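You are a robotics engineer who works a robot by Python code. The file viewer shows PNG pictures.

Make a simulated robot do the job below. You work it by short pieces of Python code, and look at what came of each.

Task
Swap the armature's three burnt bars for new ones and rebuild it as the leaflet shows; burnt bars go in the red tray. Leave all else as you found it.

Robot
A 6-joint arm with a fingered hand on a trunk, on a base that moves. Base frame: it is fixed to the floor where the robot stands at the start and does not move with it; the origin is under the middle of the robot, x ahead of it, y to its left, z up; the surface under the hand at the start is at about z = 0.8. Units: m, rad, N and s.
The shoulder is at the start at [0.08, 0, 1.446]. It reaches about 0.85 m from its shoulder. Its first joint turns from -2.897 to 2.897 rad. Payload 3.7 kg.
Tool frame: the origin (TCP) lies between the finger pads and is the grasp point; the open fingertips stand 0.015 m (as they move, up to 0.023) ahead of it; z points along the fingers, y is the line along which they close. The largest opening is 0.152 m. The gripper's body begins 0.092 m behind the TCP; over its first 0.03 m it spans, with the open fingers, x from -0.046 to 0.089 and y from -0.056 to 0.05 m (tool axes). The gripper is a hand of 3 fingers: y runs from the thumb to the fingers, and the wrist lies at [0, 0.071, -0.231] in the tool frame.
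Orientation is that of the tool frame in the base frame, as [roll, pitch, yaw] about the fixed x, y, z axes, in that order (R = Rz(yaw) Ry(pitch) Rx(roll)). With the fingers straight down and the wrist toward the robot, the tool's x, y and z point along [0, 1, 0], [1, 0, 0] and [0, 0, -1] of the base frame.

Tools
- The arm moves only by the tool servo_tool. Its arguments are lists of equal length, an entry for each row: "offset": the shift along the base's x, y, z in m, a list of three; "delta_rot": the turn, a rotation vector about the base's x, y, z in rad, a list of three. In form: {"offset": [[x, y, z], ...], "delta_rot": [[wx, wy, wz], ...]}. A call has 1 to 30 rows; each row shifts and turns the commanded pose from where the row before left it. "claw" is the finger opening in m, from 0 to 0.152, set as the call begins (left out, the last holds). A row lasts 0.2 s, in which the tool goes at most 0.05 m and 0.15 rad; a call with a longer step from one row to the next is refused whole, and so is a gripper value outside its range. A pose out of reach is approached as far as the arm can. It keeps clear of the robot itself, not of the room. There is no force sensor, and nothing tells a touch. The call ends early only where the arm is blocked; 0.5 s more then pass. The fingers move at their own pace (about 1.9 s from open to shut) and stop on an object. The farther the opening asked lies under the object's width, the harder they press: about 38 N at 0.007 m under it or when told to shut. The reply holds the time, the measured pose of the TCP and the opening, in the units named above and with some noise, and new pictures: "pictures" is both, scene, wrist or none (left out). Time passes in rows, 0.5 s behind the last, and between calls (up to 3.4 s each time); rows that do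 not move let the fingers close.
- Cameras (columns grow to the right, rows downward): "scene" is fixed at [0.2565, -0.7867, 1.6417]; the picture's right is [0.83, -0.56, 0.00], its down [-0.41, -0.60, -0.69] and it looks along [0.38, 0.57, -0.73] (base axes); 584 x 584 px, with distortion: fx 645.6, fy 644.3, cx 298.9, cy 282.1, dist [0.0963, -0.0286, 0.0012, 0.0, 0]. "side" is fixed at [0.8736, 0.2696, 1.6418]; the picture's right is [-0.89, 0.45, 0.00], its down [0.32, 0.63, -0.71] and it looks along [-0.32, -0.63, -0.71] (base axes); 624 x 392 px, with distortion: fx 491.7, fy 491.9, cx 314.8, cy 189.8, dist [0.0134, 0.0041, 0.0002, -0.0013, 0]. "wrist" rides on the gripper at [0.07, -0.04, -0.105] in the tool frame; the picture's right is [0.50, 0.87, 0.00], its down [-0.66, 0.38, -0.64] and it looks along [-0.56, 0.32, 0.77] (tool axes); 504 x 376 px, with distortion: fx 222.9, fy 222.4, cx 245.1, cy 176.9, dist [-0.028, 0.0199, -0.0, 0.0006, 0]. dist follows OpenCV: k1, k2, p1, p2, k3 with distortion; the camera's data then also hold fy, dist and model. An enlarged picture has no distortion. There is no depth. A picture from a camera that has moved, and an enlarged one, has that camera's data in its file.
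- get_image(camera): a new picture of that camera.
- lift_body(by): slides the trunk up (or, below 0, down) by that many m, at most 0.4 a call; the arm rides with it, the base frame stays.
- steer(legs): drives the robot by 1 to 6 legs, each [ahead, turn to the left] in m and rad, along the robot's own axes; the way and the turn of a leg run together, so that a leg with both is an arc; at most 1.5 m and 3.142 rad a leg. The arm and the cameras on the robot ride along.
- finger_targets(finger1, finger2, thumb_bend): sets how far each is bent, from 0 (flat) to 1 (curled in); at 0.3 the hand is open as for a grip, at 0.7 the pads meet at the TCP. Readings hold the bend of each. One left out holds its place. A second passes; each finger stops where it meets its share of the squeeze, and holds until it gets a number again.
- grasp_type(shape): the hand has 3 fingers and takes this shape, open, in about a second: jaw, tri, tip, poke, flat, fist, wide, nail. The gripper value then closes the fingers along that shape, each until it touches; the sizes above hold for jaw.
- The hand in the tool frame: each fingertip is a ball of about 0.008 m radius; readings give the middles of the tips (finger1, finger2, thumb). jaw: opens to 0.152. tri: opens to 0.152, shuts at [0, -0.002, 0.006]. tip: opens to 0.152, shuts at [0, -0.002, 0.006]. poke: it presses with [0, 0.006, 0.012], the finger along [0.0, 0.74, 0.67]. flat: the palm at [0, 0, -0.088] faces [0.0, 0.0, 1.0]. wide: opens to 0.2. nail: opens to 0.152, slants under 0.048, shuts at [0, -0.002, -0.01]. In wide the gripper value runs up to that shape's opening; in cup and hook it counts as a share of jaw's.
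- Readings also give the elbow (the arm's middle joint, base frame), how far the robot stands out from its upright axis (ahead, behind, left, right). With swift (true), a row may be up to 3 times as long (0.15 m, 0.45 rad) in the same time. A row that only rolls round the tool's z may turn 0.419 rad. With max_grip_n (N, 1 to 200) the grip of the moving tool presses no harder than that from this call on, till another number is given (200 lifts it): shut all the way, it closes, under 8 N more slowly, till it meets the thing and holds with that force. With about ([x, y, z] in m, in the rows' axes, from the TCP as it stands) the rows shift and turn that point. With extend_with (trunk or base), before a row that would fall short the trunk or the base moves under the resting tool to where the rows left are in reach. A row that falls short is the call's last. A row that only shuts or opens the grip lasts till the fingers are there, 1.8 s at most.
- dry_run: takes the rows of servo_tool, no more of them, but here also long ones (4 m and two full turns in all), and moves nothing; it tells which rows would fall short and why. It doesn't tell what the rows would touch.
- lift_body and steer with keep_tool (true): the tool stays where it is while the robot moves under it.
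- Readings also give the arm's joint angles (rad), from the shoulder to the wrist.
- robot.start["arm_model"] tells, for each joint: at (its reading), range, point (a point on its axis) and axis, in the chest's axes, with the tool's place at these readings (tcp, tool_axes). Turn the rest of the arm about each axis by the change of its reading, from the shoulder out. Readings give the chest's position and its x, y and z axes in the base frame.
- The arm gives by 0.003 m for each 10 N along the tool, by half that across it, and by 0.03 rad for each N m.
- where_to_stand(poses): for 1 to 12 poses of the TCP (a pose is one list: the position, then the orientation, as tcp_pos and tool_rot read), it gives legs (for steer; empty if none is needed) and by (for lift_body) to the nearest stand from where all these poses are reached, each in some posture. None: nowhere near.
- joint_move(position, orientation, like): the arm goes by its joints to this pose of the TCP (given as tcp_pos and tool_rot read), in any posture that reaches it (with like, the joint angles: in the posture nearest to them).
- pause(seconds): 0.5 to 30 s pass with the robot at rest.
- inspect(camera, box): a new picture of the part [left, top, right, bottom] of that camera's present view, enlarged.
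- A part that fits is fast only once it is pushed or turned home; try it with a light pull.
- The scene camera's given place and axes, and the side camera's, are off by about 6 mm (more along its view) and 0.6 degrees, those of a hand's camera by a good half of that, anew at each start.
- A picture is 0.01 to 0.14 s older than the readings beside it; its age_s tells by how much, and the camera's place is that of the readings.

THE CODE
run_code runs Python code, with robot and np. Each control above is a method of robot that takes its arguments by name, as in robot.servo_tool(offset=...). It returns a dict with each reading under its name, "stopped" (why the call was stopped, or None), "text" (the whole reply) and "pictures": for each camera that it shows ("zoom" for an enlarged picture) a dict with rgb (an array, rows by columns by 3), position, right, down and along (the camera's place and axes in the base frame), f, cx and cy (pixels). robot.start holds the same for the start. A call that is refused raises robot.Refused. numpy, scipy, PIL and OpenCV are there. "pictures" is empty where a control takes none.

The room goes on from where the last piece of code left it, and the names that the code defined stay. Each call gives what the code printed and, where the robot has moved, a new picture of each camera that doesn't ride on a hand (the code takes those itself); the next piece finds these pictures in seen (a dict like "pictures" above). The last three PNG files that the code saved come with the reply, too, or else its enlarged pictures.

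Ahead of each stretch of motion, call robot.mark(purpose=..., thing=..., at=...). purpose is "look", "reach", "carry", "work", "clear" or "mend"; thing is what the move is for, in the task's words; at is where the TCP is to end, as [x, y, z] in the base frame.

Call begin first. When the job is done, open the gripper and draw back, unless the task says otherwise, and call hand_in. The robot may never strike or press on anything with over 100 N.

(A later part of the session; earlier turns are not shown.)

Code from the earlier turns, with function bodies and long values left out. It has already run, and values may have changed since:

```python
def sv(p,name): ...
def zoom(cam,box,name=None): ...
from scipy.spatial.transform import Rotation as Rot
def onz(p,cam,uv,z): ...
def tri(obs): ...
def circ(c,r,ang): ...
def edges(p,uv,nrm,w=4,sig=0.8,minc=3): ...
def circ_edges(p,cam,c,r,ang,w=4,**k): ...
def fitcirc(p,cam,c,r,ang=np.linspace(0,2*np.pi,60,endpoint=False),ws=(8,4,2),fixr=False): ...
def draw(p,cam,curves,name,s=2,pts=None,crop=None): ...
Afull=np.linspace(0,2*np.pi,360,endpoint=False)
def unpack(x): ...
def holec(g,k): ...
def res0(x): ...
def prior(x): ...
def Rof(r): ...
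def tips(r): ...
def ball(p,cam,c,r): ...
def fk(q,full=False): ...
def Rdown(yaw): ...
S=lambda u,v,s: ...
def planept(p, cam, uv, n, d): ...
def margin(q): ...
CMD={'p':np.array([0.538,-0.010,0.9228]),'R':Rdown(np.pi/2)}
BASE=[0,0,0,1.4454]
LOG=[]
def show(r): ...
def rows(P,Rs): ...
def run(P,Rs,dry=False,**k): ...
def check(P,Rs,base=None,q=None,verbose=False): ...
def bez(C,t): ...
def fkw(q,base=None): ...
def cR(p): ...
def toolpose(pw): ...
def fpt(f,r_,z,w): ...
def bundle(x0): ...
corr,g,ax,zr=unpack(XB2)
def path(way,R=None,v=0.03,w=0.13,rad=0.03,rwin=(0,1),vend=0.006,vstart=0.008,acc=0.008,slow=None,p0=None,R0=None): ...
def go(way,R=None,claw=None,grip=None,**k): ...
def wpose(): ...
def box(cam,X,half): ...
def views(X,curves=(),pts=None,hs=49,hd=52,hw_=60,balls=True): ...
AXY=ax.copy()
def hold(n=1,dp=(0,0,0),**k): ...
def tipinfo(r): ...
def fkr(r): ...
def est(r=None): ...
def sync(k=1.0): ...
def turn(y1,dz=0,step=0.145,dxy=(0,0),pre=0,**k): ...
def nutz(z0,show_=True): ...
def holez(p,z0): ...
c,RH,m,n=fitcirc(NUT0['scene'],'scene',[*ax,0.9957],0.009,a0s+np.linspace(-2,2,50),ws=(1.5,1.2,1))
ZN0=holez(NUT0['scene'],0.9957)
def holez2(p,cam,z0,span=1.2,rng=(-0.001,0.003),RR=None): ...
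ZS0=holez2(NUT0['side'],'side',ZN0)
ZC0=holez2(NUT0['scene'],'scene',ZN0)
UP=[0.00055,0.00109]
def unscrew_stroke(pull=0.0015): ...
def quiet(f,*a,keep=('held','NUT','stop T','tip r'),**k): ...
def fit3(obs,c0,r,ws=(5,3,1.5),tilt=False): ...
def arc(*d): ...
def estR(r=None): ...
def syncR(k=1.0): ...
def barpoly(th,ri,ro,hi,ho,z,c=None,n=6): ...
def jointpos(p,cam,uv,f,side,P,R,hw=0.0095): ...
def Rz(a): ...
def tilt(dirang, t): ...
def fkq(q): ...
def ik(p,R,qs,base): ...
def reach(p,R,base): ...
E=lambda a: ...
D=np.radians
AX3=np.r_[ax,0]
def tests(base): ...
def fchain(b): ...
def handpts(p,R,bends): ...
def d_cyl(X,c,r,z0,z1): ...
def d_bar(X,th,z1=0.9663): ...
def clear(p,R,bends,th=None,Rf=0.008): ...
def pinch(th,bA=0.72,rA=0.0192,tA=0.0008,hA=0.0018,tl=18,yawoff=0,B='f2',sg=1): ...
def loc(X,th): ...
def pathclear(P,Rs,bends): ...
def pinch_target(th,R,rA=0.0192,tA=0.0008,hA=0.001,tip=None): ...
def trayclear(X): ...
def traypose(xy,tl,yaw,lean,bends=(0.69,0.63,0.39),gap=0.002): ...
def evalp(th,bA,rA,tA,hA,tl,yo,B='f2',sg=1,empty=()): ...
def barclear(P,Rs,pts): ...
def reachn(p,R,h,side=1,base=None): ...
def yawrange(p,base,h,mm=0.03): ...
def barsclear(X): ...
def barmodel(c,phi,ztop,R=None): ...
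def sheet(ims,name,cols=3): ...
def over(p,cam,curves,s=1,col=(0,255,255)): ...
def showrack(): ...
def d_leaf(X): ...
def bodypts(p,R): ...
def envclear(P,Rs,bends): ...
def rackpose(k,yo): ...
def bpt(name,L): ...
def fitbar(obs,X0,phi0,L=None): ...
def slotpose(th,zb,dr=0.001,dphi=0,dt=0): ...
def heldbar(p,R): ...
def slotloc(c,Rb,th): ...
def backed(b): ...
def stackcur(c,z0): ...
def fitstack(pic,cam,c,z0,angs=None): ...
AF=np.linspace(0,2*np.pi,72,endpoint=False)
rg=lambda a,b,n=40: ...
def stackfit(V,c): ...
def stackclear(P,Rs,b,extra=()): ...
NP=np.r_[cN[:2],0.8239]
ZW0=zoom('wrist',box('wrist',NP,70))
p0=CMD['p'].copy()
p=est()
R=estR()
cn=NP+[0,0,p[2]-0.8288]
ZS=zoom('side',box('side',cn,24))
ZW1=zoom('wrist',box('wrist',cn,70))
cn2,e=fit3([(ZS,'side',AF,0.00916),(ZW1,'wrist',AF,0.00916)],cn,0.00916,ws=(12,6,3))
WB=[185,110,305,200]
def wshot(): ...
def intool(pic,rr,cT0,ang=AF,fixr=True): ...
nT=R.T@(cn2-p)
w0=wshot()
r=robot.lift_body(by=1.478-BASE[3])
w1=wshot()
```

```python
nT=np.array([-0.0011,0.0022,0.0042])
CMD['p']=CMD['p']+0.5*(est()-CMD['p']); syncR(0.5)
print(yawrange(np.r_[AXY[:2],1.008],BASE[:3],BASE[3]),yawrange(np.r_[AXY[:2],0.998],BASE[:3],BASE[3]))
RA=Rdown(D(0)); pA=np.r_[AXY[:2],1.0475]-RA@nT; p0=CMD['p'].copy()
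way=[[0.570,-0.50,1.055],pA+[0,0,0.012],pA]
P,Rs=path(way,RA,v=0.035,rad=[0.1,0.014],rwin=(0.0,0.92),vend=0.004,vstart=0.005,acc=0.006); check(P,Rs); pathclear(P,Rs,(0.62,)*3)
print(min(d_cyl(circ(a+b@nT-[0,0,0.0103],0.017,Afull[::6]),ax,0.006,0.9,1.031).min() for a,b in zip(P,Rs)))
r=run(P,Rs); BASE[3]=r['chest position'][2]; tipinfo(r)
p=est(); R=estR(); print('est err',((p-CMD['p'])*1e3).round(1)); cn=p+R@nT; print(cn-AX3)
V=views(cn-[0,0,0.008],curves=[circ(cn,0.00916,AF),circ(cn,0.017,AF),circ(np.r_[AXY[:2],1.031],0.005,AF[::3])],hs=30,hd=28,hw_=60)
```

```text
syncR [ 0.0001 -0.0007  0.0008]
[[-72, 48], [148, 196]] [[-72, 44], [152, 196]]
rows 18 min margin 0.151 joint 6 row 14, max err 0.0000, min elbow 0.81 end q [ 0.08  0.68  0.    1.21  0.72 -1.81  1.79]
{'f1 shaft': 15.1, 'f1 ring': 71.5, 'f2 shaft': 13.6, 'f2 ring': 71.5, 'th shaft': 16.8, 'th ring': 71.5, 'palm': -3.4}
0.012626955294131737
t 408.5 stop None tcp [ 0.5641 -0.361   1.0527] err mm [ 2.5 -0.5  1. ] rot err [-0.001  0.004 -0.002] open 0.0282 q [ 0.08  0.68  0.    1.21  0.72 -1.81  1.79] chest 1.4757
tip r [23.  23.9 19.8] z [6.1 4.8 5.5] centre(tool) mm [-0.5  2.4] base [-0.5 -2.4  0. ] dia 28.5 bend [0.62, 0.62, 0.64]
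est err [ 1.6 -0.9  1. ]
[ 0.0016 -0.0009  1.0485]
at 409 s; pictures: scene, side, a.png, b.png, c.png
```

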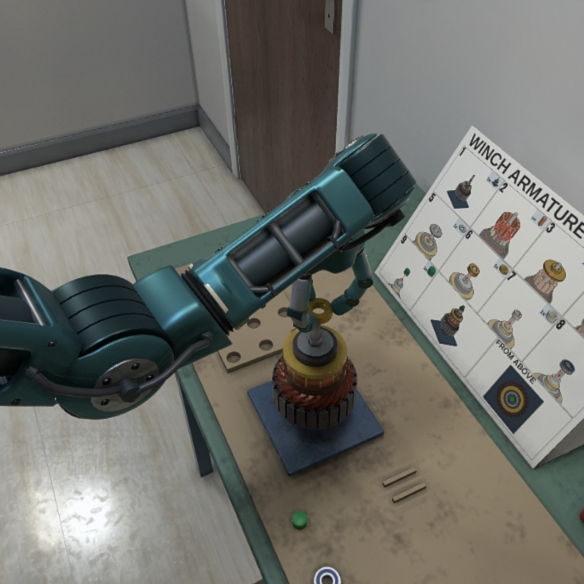

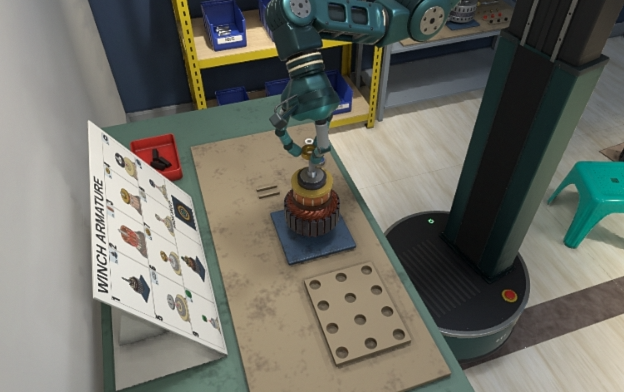

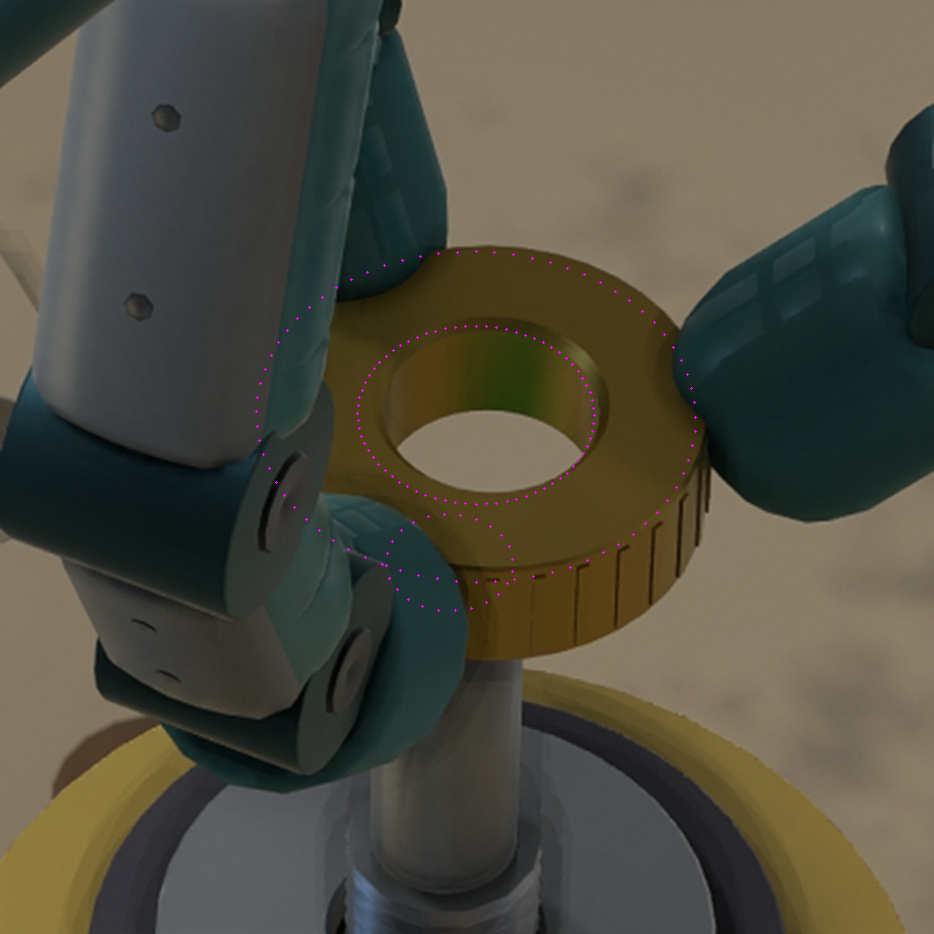

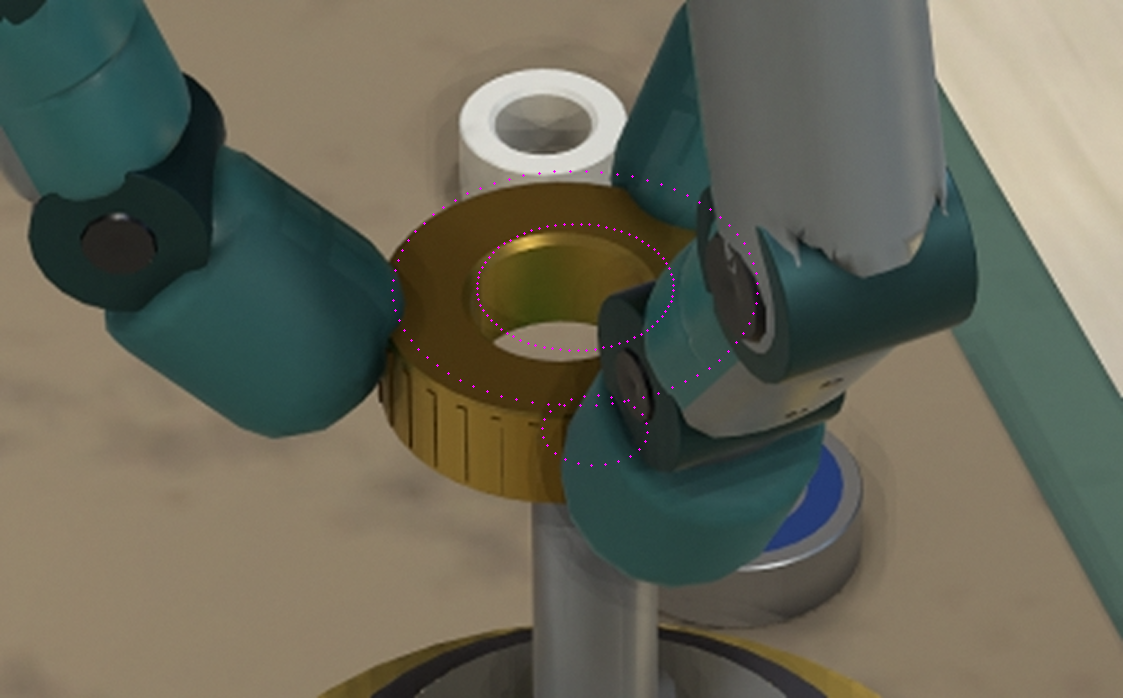

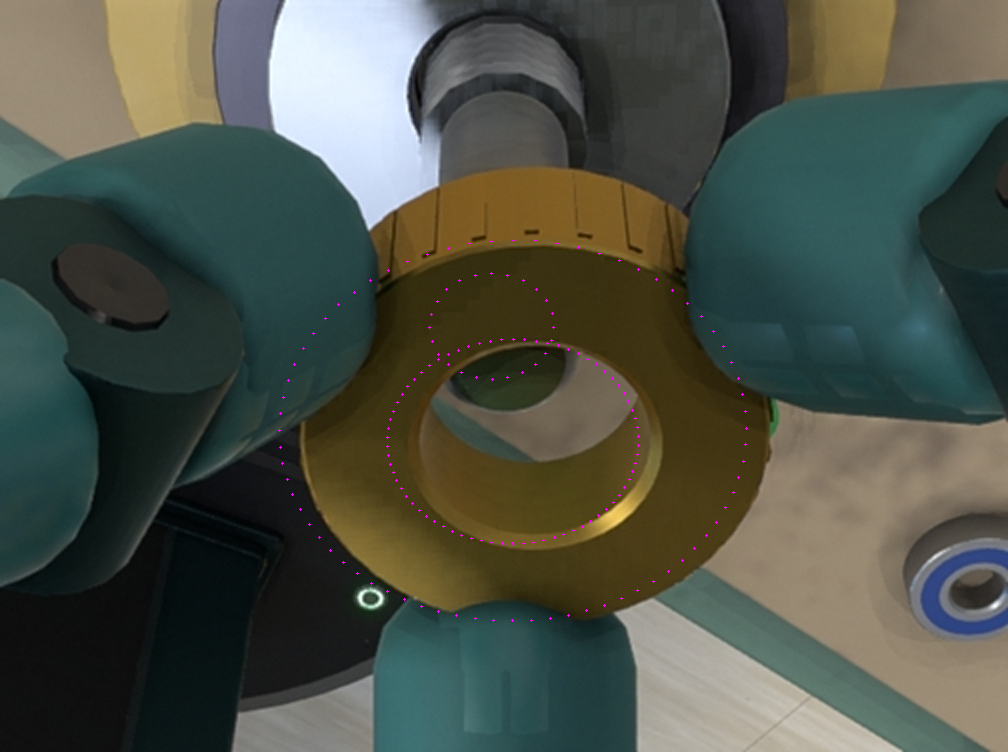

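```python
def nutfit(V,c,sa=AF,sb=AF):
    c,e=fit3([(V['scene'],'scene',sa),(V['side'],'side',sb)],c,0.00916,ws=(10,5,2.5))
    print('nut',((c-AX3)*1e3).round(2),round(e,2))
    sheet([over(V['scene'],'scene',[circ(c,0.00916,AF),circ(c,0.017,AF)],1.2),over(V['side'],'side',[circ(c,0.00916,AF),circ(c,0.017,AF)],1.3)],'a.png',2); return c
c=nutfit(V,cn+[0.001,-0.0003,0],sb=rg(170,420))
W=robot.get_image(camera='wrist')['pictures']['wrist']; pw,Rw=toolpose(W)
print('reading',np.array(r['tcp_pos']),'wrist',pw,'fk',fkr(r)[0])
nTw,e=intool(wshot(),0.00916,nT); print(nTw,e,'tcp from nut',c-R@nTw)
dd=[np.array(l[0]['tcp_pos'])-fkr(l[0])[0] for l in LOG[-22:]]; print((np.array(dd)*1e3).round(1).tolist(),np.mean(dd,0))
```

```text
nut [   3.29   -0.5  1048.34] 0.31
reading [ 0.5641 -0.361   1.0527] wrist [ 0.5636 -0.3623  1.0534] fk [ 0.562  -0.3607  1.052 ]
[-0.0008  0.0028  0.0044] 0.23697654611991936 tcp from nut [ 0.5647 -0.3604  1.0527]
[[2.4, 0.2, -0.7], [2.3, 0.2, -0.6], [2.2, 0.6, 0.2], [2.1, 0.1, 0.6], [3.8, -0.6, 1.1], [3.2, 0.1, 0.6], [3.4, -0.2, 1.4], [2.9, -0.1, 0.5], [1.6, 0.1, -0.4], [2.6, -0.8, 0.9], [1.5, 0.7, -0.2], [0.9, 0.2, -0.9], [1.9, 0.8, 0.9], [2.6, 1.1, 0.6], [2.3, -0.7, -0.4], [3.1, -0.2, -1.3], [2.2, 0.7, -1.3], [3.2, 0.8, -0.2], [1.4, 0.7, -1.4], [3.2, -0.8, -1.7], [1.7, -0.5, 0.0], [2.1, -0.3, 0.7]] [ 0.0024  0.0001 -0.0001]
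at 409 s; pictures: a.png
```

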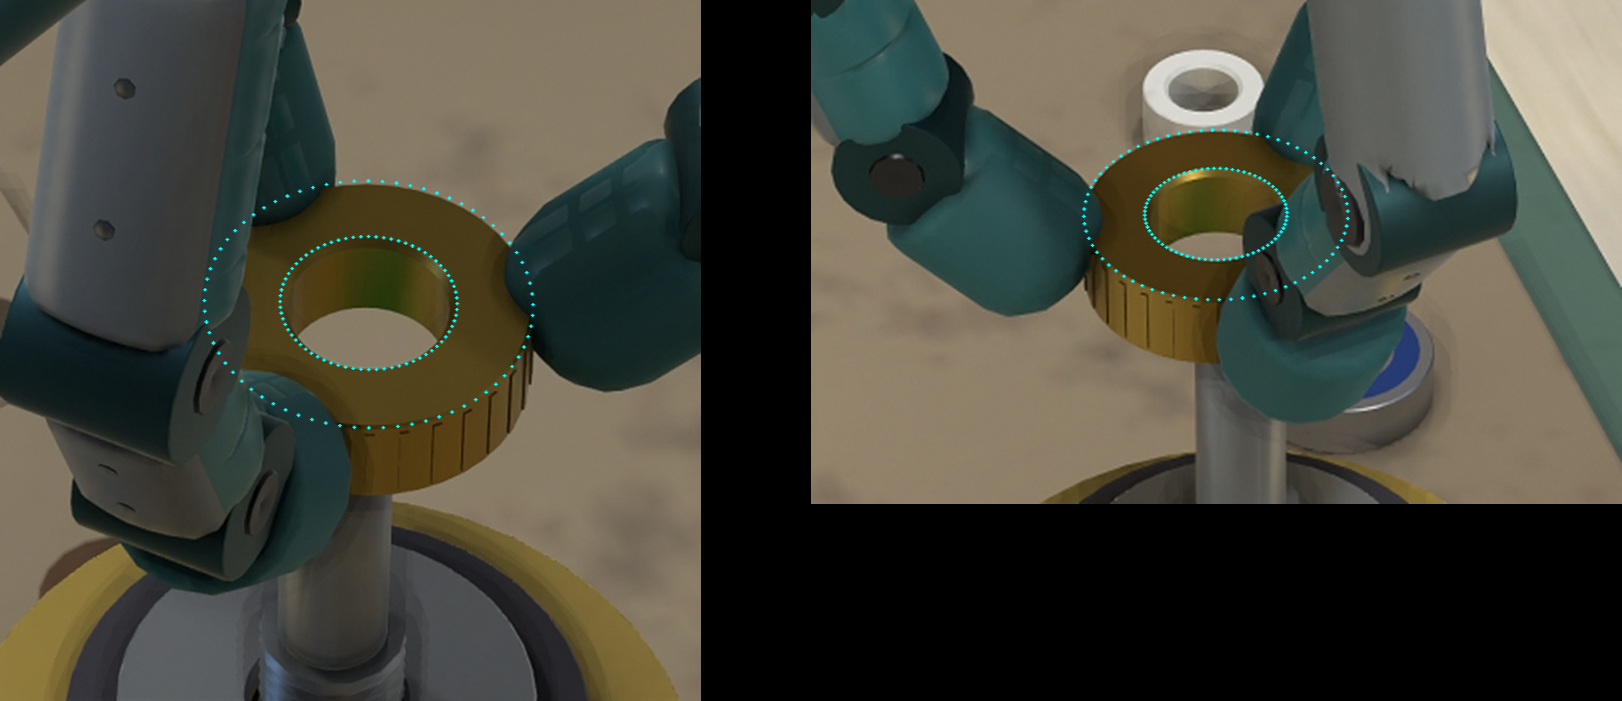

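```python
BASE[0]+=0.0024; nT=np.array([-0.0008,0.0028,0.0044])
CMD['p']=CMD['p']+0.85*((c-CMD['R']@nT)-CMD['p'])
def about_rows(c_list,yaws,pT):
    Rs=[Rdown(y) for y in yaws]; return [np.array(c_)-R_@pT for c_,R_ in zip(c_list,Rs)],Rs
z0=(CMD['p']+CMD['R']@nT)[2]; fs=np.array([0.03,0.12,0.27,0.45,0.63,0.79,0.91,0.98,1.0]); fy=np.array([0,0.04,0.14,0.3,0.48,0.66,0.83,0.95,1.0])
P,Rs=about_rows([np.r_[AXY[:2],z0+(1.0108-z0)*f] for f in fs],D(42)*fy,nT); check(P,Rs)
r=run(P,Rs); tipinfo(r)
p=est(); R=estR(); print('est err',((p-CMD['p'])*1e3).round(1)); cn=p+R@nT; print(cn-AX3)
V=views(cn-[0,0,0.004],curves=[circ(cn,0.00916,AF),circ(cn,0.017,AF)],hs=30,hd=28,hw_=60)
```

```text
rows 9 min margin 0.012 joint 6 row 8, max err 0.0000, min elbow 0.71 end q [ 0.05  0.86  0.    0.71  0.57 -2.    1.  ]
t 410.8 stop None tcp [ 0.5576 -0.36    1.0154] err mm [-1.6  0.1  0.2] rot err [ 0.003  0.    -0.   ] open 0.0282 q [ 0.05  0.85  0.    0.73  0.58 -2.01  1.01] chest 1.4757
tip r [23.  23.9 19.8] z [6.1 4.8 5.5] centre(tool) mm [-0.5  2.4] base [ 1.3 -2.1 -0. ] dia 28.5 bend [0.62, 0.62, 0.64]
est err [-1.7 -0.1  0.5]
[-0.0017 -0.0001  1.0113]
at 411 s; pictures: scene, side, a.png, b.png, c.png
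```

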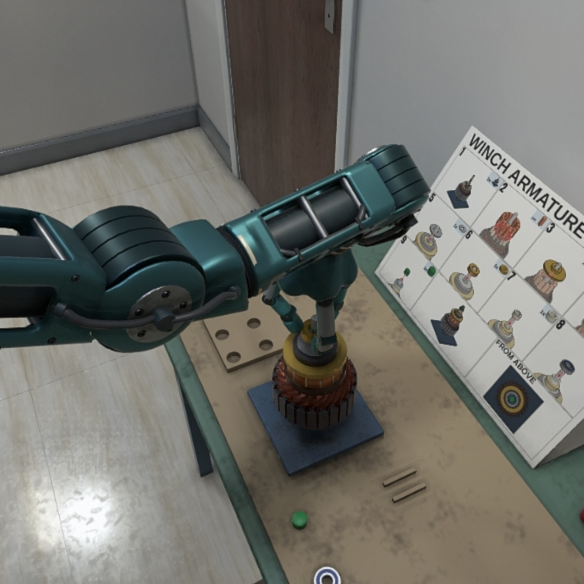

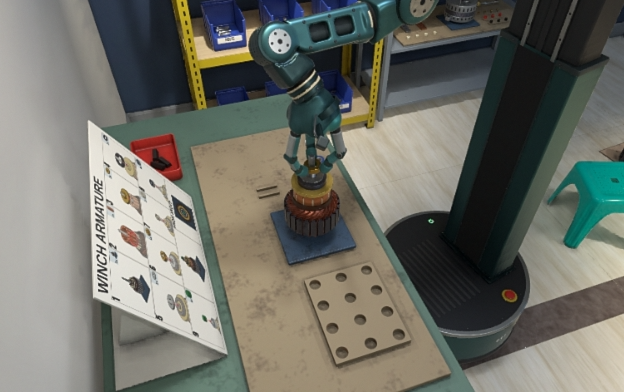

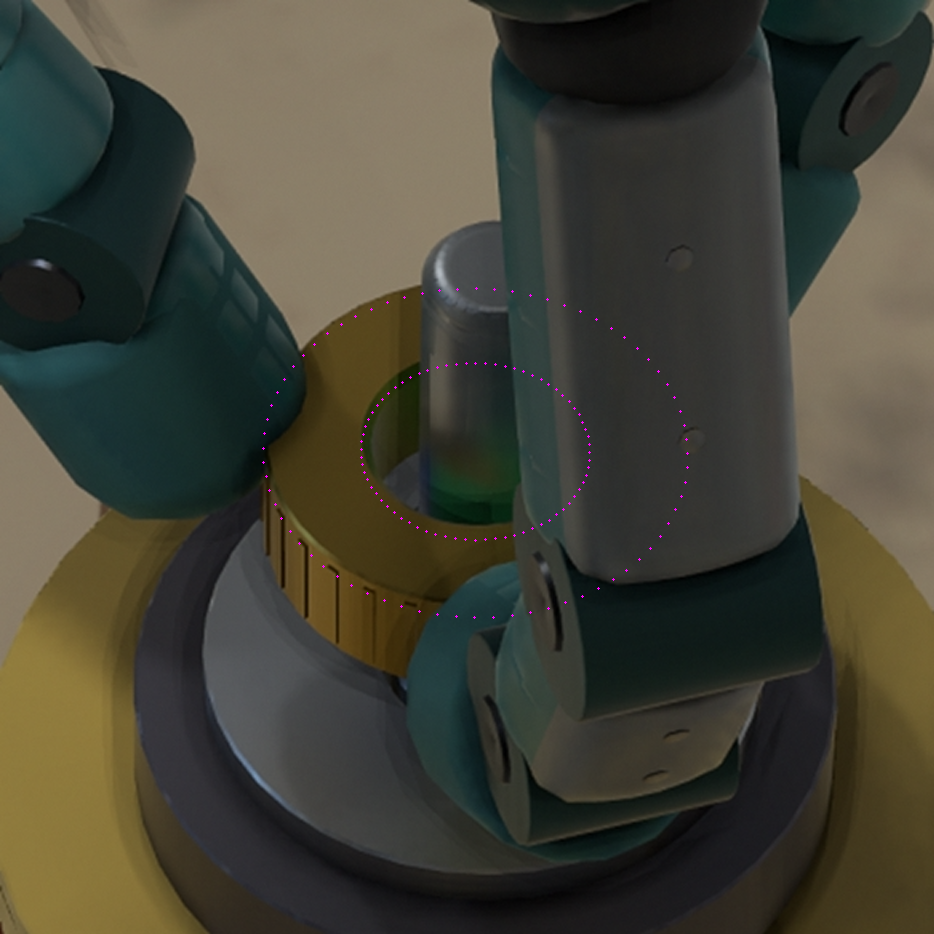

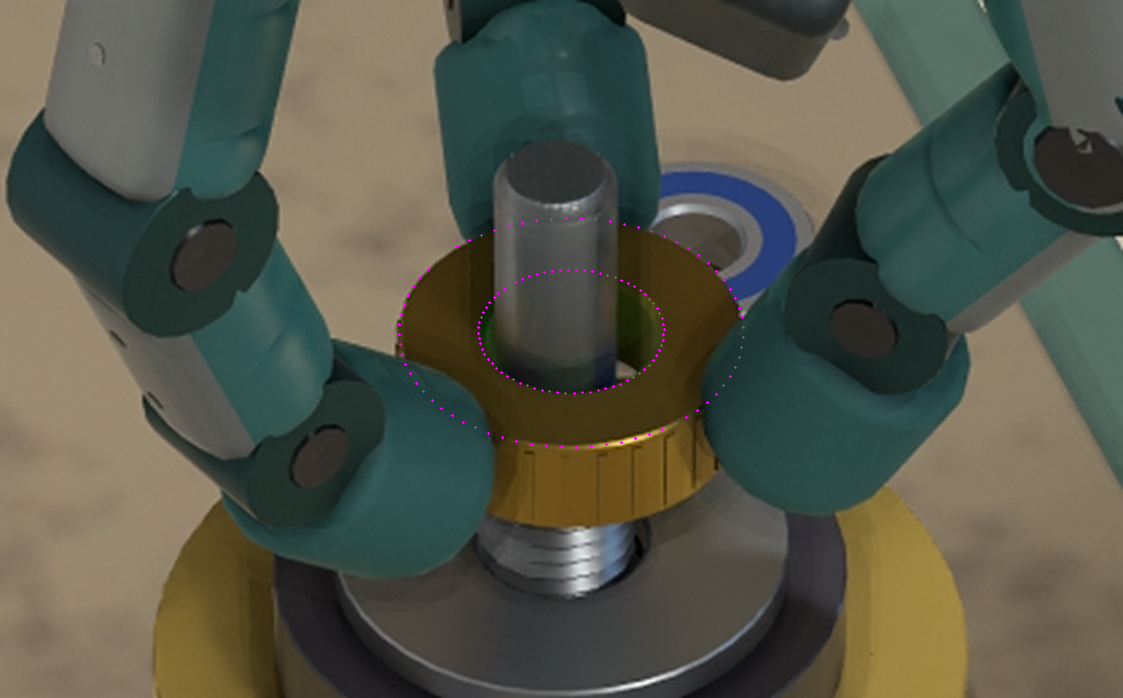

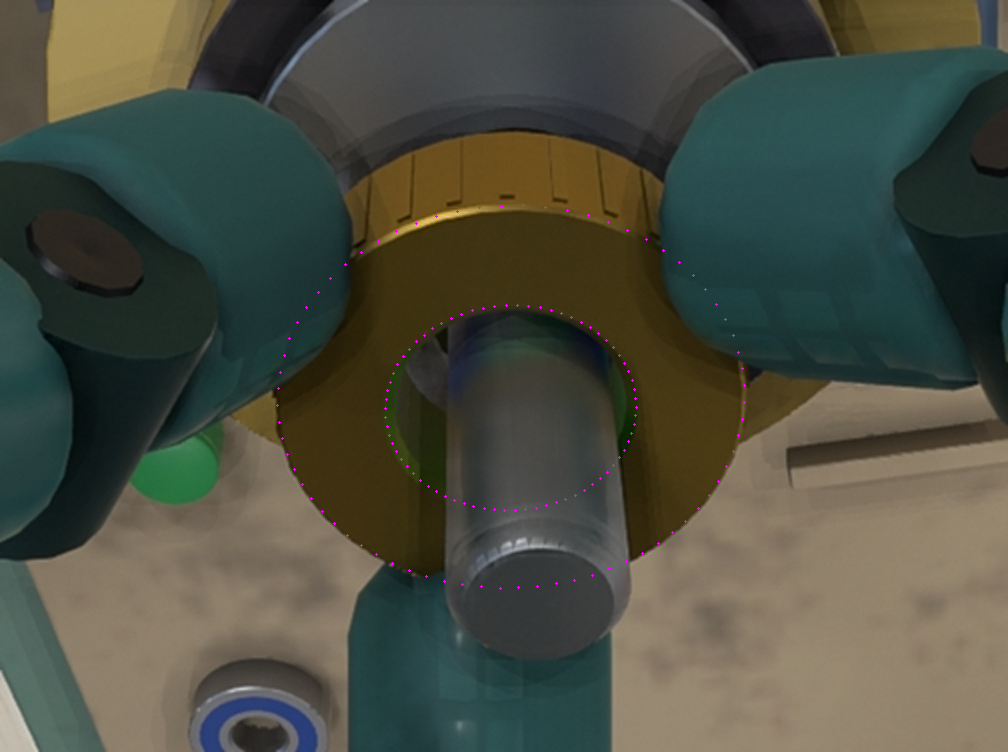

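```python
def nutfit2(V,c):
    obs=[(V['scene'],'scene',rg(110,230,30),0.00916),(V['scene'],'scene',np.r_[rg(85,110,10),rg(150,215,20)],0.0168,-0.0002),(V['side'],'side',rg(-60,190,40),0.00916),(V['side'],'side',np.r_[rg(45,105,20),rg(165,215,15),rg(280,340,15)],0.0168,-0.0002)]
    c,e=fit3(obs,c,0.00916,ws=(10,5,2.5)); print('nut',((c-AX3)*1e3).round(2),round(e,2))
    sheet([over(V['scene'],'scene',[circ(c,0.00916,AF),circ(c,0.0168,AF)],1.2),over(V['side'],'side',[circ(c,0.00916,AF),circ(c,0.0168,AF)],1.3)],'a.png',2); return c
c=nutfit2(V,cn+[0.0003,0.0003,0.0005]); print(ZN0,ZC0,ZS0,np.array(UP)*1e3)
```

```text
nut [  -1.35    0.47 1012.16] 0.33
0.9957500301826023 0.9958700301826023 0.9958300301826023 [0.55 1.09 1.53 2.13 2.53 2.97 3.57 4.13 4.61 5.17 5.65 6.25 6.69 7.21 7.69]
at 411 s; pictures: a.png
```

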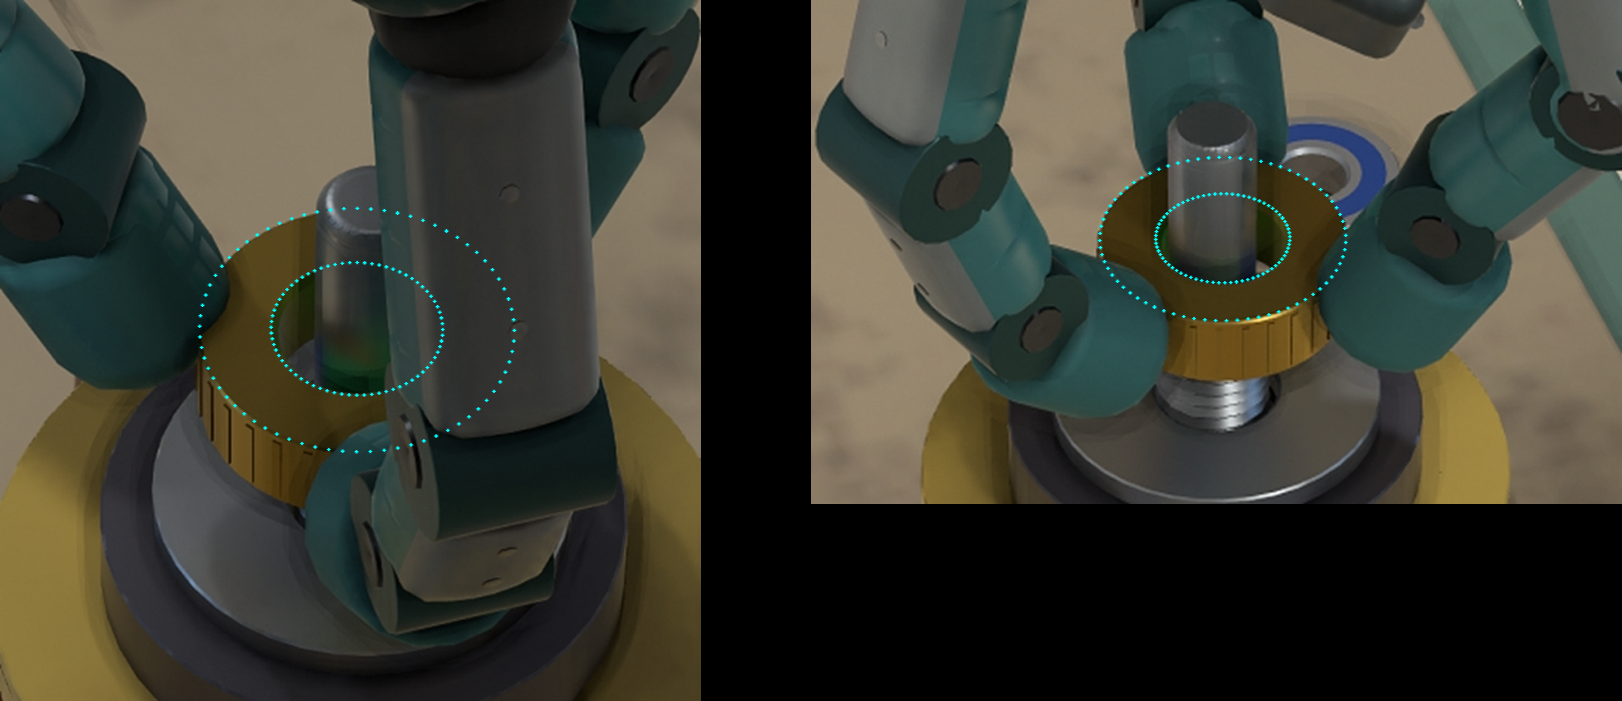

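```python
d=np.array([0.0010,-0.0003,1.0032-c[2]]); p0=CMD['p'].copy(); fs=(0.15,0.35,0.55,0.72,0.88,1.0)
r=run([p0+d*np.array([1,1,f]) for f in fs],[CMD['R']]*len(fs)); tipinfo(r)
p=est(); R=estR(); print('est err',((p-CMD['p'])*1e3).round(1)); cn=p+R@nT; print(cn-AX3)
V={'scene':zoom('scene',box('scene',cn-[0,0,0.004],30)),'side':zoom('side',box('side',cn-[0,0,0.004],28))}
c=nutfit2(V,cn+[0,0,0.0005]); sv(wshot(),'c.png')
```

```text
t 412.5 stop None tcp [ 0.5601 -0.3603  1.0074] err mm [-0.1  0.1  1.2] rot err [ 0.003 -0.001 -0.001] open 0.0281 q [ 0.05  0.86  0.    0.68  0.57 -1.97  0.98] chest 1.476
tip r [23.  23.9 19.8] z [6.1 4.8 5.5] centre(tool) mm [-0.5  2.4] base [ 1.3 -2.1 -0. ] dia 28.5 bend [0.62, 0.62, 0.64]
est err [-0.7 -0.2  1.5]
[ 0.0003 -0.0005  1.0033]
nut [   0.13    0.01 1003.86] 0.5
at 413 s; pictures: scene, side, a.png, c.png
```

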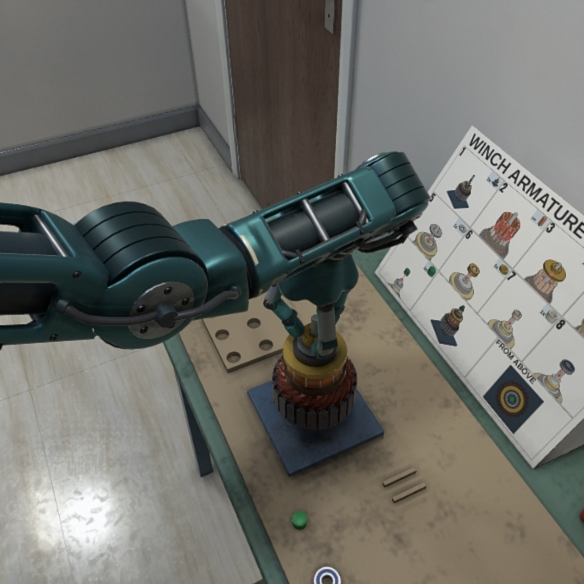

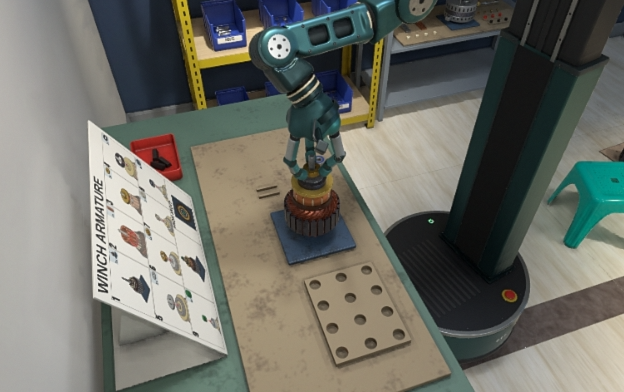

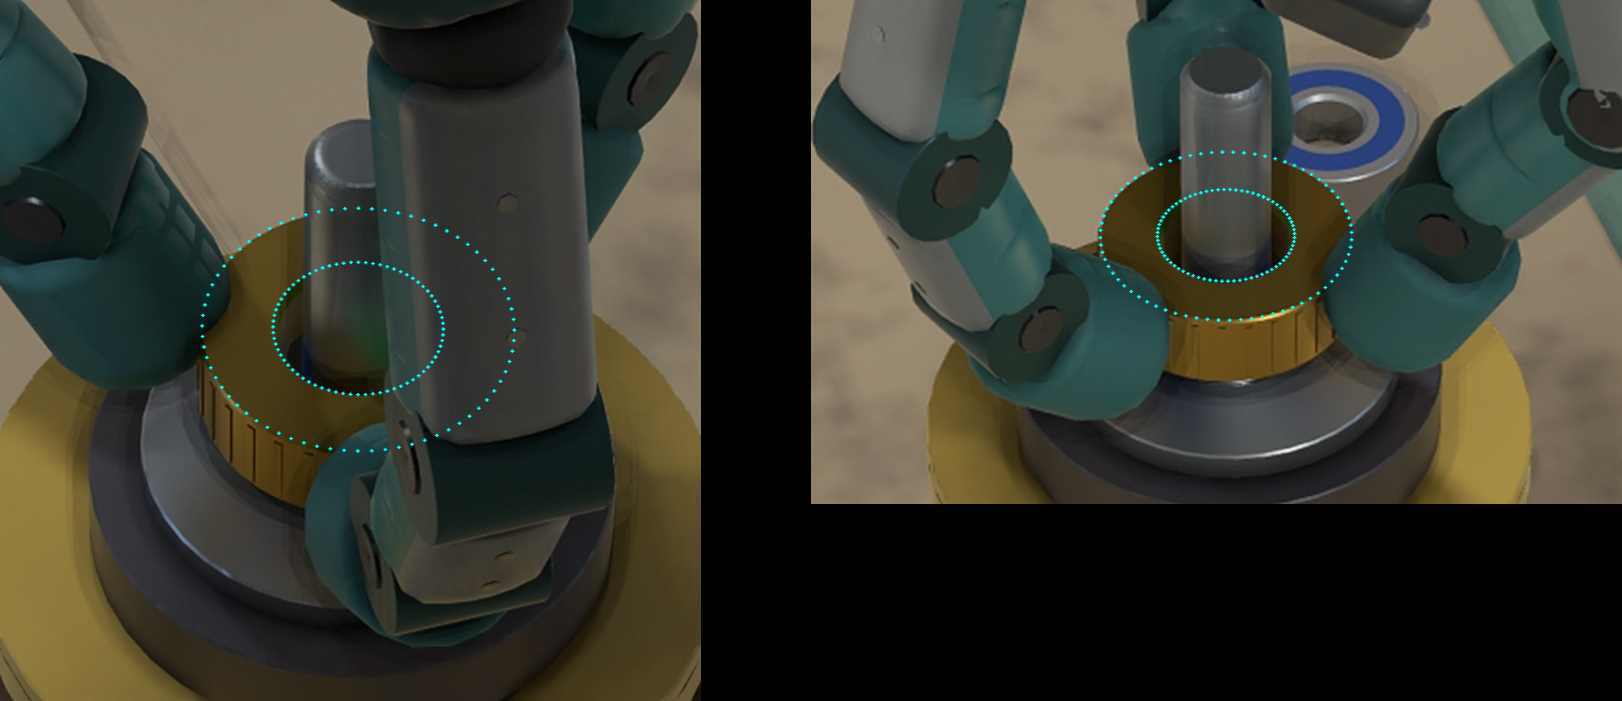

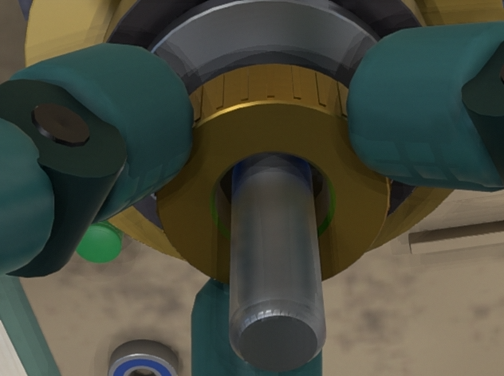

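```python
robot.mark(purpose='work',thing='nut',at=CMD['p'].round(4).tolist())
def stroke_rows(y1,dz,pT,step=0.2,dxy=(0,0)):
    y0=Rot.from_matrix(CMD['R']).as_euler('xyz')[2]; n=int(np.ceil(abs(y1-y0)/step))+2
    w=np.ones(n); w[0]=w[-1]=0.35; w[1]=w[-2]=0.75; f=np.cumsum(w)/w.sum(); c0=CMD['p']+CMD['R']@pT
    return about_rows([c0+np.r_[dxy,dz]*x for x in f],y0+(y1-y0)*f,pT)
YA,YB=D(42),D(-70)
P,Rs=stroke_rows(YB,-0.0010,nT,step=0.145); check(P,Rs)
r=run(P,Rs); tipinfo(r)
p=est(); R=estR(); print('est err',((p-CMD['p'])*1e3).round(1))
za=zoom('scene',[267,303,365,401]); u=holez2(za,'scene',ZC0+0.0065,rng=(-0.002,0.003))-ZC0; print('nut up mm',u*1e3)
draw(za,'scene',[circ([*ax,ZC0+u],RH,Afull[::6])],'a.png',3,crop=(150,60,440,350)); sv(wshot(),'c.png')
```

```text
rows 16 min margin 0.063 joint 6 row 0, max err 0.0000, min elbow 0.68 end q [-0.02  0.45  0.    1.46  0.17 -1.23  2.9 ]
t 416.2 stop None tcp [ 0.5631 -0.3619  1.0065] err mm [-1.3  0.9  1.3] rot err [ 0.001 -0.006 -0.001] open 0.0275 q [-0.02  0.44  0.    1.47  0.17 -1.23  2.9 ] chest 1.4765
tip r [23.  24.4 19.8] z [6.1 6.  5.5] centre(tool) mm [-0.8  2.6] base [-2.7 -0.1 -0. ] dia 28.9 bend [0.62, 0.62, 0.64]
est err [-0.8  0.4  1.9]
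nut up mm 7.460000000000133
at 416 s; pictures: scene, side, a.png, c.png
```

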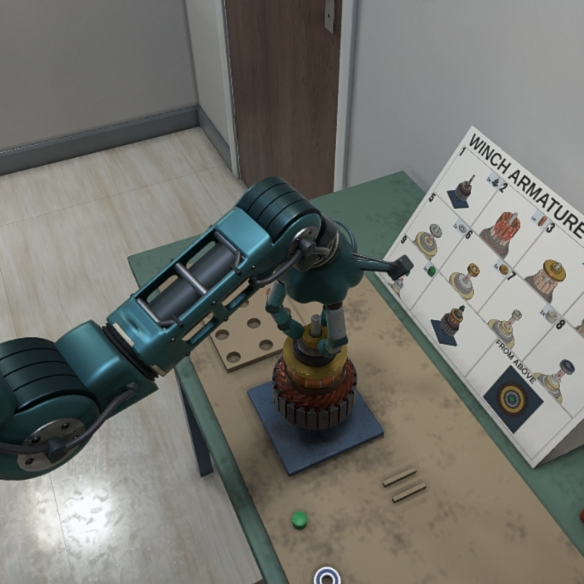

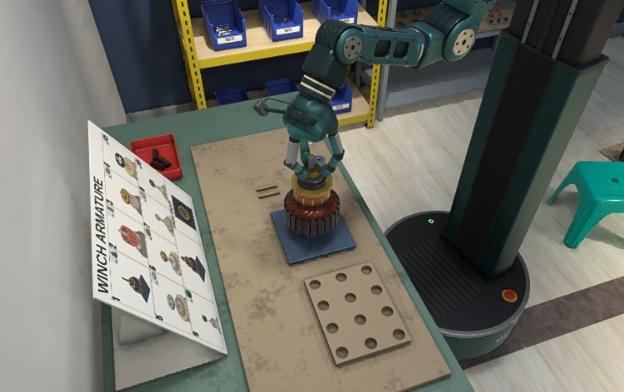

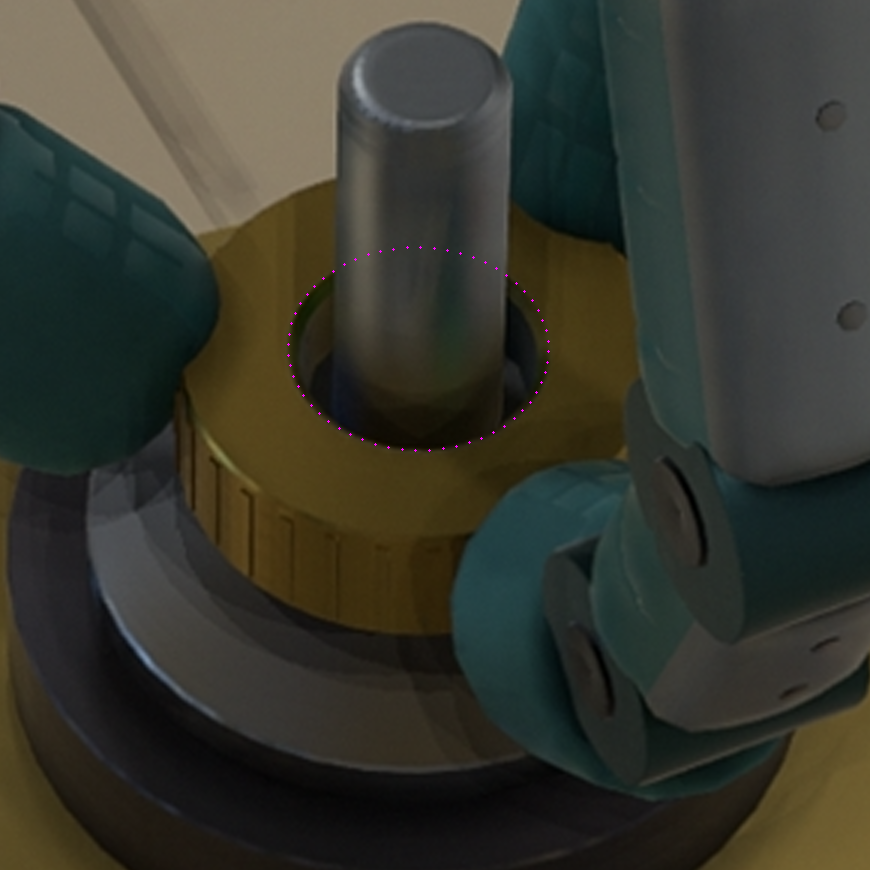

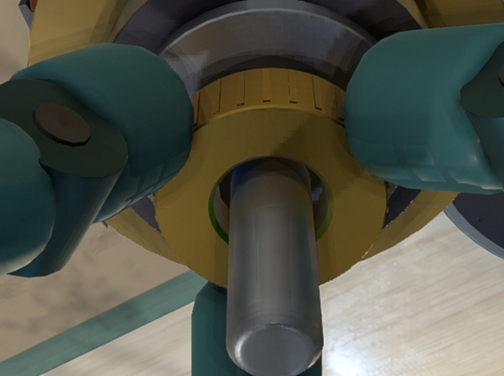

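```python
DN=[u]; YA,YB=D(45),D(-73)
def screw_stroke(yb=None,grip=12):
    yb=YB if yb is None else yb
    robot.mark(purpose='work',thing='nut',at=[round(float(AXY[0]),4),round(float(AXY[1]),4),round(float(ZN0+DN[-1]+0.002),4)])
    r=hold(1,claw=0.042,max_grip_n=20); sync(0.5)
    zt=max(ZN0+DN[-1]+0.0015,0.9990)
    r=turn(YA,step=0.26,dxy=AXY[:2]-CMD['p'][:2],dz=zt-CMD['p'][2])
    if r['stopped']: return False
    p=est(); print('   off',((p-np.r_[AXY[:2],zt])*1e3).round(1)); e=p-CMD['p']; CMD['p']=CMD['p']+0.4*e
    r=hold(1,claw=0.0,max_grip_n=grip); ct=tipinfo(r)
    pitch=0.002*(YA-yb)/(2*np.pi)
    r=turn(yb,step=0.2,dxy=0.5*(AXY[:2]-CMD['p'][:2]),dz=-pitch)
    za=zoom('scene',[267,303,365,401]); u=holez2(za,'scene',ZC0+DN[-1]-pitch,rng=(-0.0015,0.0015))-ZC0; DN.append(u); print('NUT up mm',(np.array(DN)*1e3).round(2))
    draw(za,'scene',[circ([*ax,ZC0+u],RH,Afull[::6])],'a.png',3,crop=(150,60,440,350))
    return (not r['stopped']) and DN[-2]-DN[-1]>0.0004
for i in range(3):
    if not screw_stroke(): break
```

```text
t 418.0 stop None tcp [ 0.5629 -0.3624  1.0051] err mm [-1.5  0.4 -0.1] rot err [-0.002 -0.004  0.001] open 0.0437 q [-0.02  0.44  0.    1.47  0.17 -1.23  2.89] chest 1.4771
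sync mm [-0.9  0.1  0.1]
t 420.8 stop None tcp [ 0.5582 -0.3632  1.0056] err mm [-2.3 -0.5  0.9] rot err [ 0.002  0.    -0.003] open 0.0437 q [ 0.05  0.89  0.    0.62  0.54 -1.97  0.92] chest 1.4771
   off [-2.4 -0.8  1.6]
t 422.0 stop None tcp [ 0.5582 -0.3635  1.0052] err mm [-1.4 -0.5 -0.1] rot err [ 0.002  0.    -0.005] open 0.0304 q [ 0.05  0.89  0.    0.62  0.54 -1.97  0.92] chest 1.4771
tip r [24.  20.6 22. ] z [6.3 5.8 5.2] centre(tool) mm [1.9 0.2] base [1.5 1.2 0. ] dia 28.5 bend [0.62, 0.63, 0.62]
t 425.0 stop None tcp [ 0.5589 -0.3609  1.0051] err mm [-1.1  1.9  0.4] rot err [ 0.007 -0.007 -0.011] open 0.0304 q [-0.03  0.42  0.    1.49  0.13 -1.22  2.97] chest 1.4758
NUT up mm [7.46 6.78]
t 426.3 stop None tcp [ 0.5602 -0.3634  1.0049] err mm [ 0.2 -0.6  0.2] rot err [ 0.001 -0.001 -0.004] open 0.0411 q [-0.03  0.43  0.    1.49  0.12 -1.23  2.96] chest 1.4758
sync mm [-0.3 -0.1 -0.1]
t 428.7 stop None tcp [ 0.5603 -0.3631  1.0048] err mm [-0.2 -0.4  0.8] rot err [0.001 0.004 0.001] open 0.041 q [ 0.05  0.9   0.    0.58  0.53 -1.95  0.9 ] chest 1.4758
   off [-1.  -0.2  0.6]
t 429.8 stop None tcp [ 0.5592 -0.3623  1.0045] err mm [-0.9  0.4  0.2] rot err [-0.     0.004 -0.005] open 0.0293 q [ 0.05  0.9   0.    0.58  0.53 -1.95  0.91] chest 1.4758
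tip r [23.  21.9 22. ] z [5.4 6.1 6. ] centre(tool) mm [0.6 0.3] base [ 0.6  0.3 -0. ] dia 28.7 bend [0.62, 0.63, 0.63]
t 432.9 stop None tcp [ 0.5618 -0.362   1.0021] err mm [ 1.5  0.7 -1.5] rot err [ 0.006 -0.005 -0.007] open 0.0287 q [-0.03  0.42  0.    1.48  0.13 -1.22  2.96] chest 1.4758
NUT up mm [7.46 6.78 6.11]
t 434.1 stop None tcp [ 0.5612 -0.3633  1.0026] err mm [ 0.9 -0.6 -1. ] rot err [ 0.002 -0.002 -0.002] open 0.0418 q [-0.03  0.42  0.    1.48  0.13 -1.22  2.96] chest 1.4763
sync mm [-0.2 -0.4 -0.1]
t 436.7 stop None tcp [ 0.5583 -0.3623  1.0034] err mm [-2.2  0.4  0. ] rot err [ 0.002 -0.005 -0.005] open 0.0418 q [ 0.05  0.88  0.    0.62  0.54 -1.96  0.92] chest 1.4763
   off [-1.9  0.1  0.3]
t 437.9 stop None tcp [ 0.5586 -0.3624  1.003 ] err mm [-1.2  0.2 -0.5] rot err [ 0.003 -0.002 -0.006] open 0.0298 q [ 0.05  0.88  0.    0.62  0.54 -1.96  0.92] chest 1.477
tip r [22.9 22.6 21.2] z [7.1 5.8 6. ] centre(tool) mm [0.1 1. ] base [ 0.8 -0.6 -0. ] dia 28.4 bend [0.62, 0.63, 0.63]
t 440.7 stop None tcp [ 0.5609 -0.3619  1.0008] err mm [ 0.8  0.8 -2. ] rot err [ 0.003 -0.004 -0.006] open 0.0294 q [-0.03  0.43  0.    1.48  0.12 -1.21  2.96] chest 1.477
NUT up mm [7.46 6.78 6.11 5.39]
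at 441 s; pictures: scene, side, a.png
```

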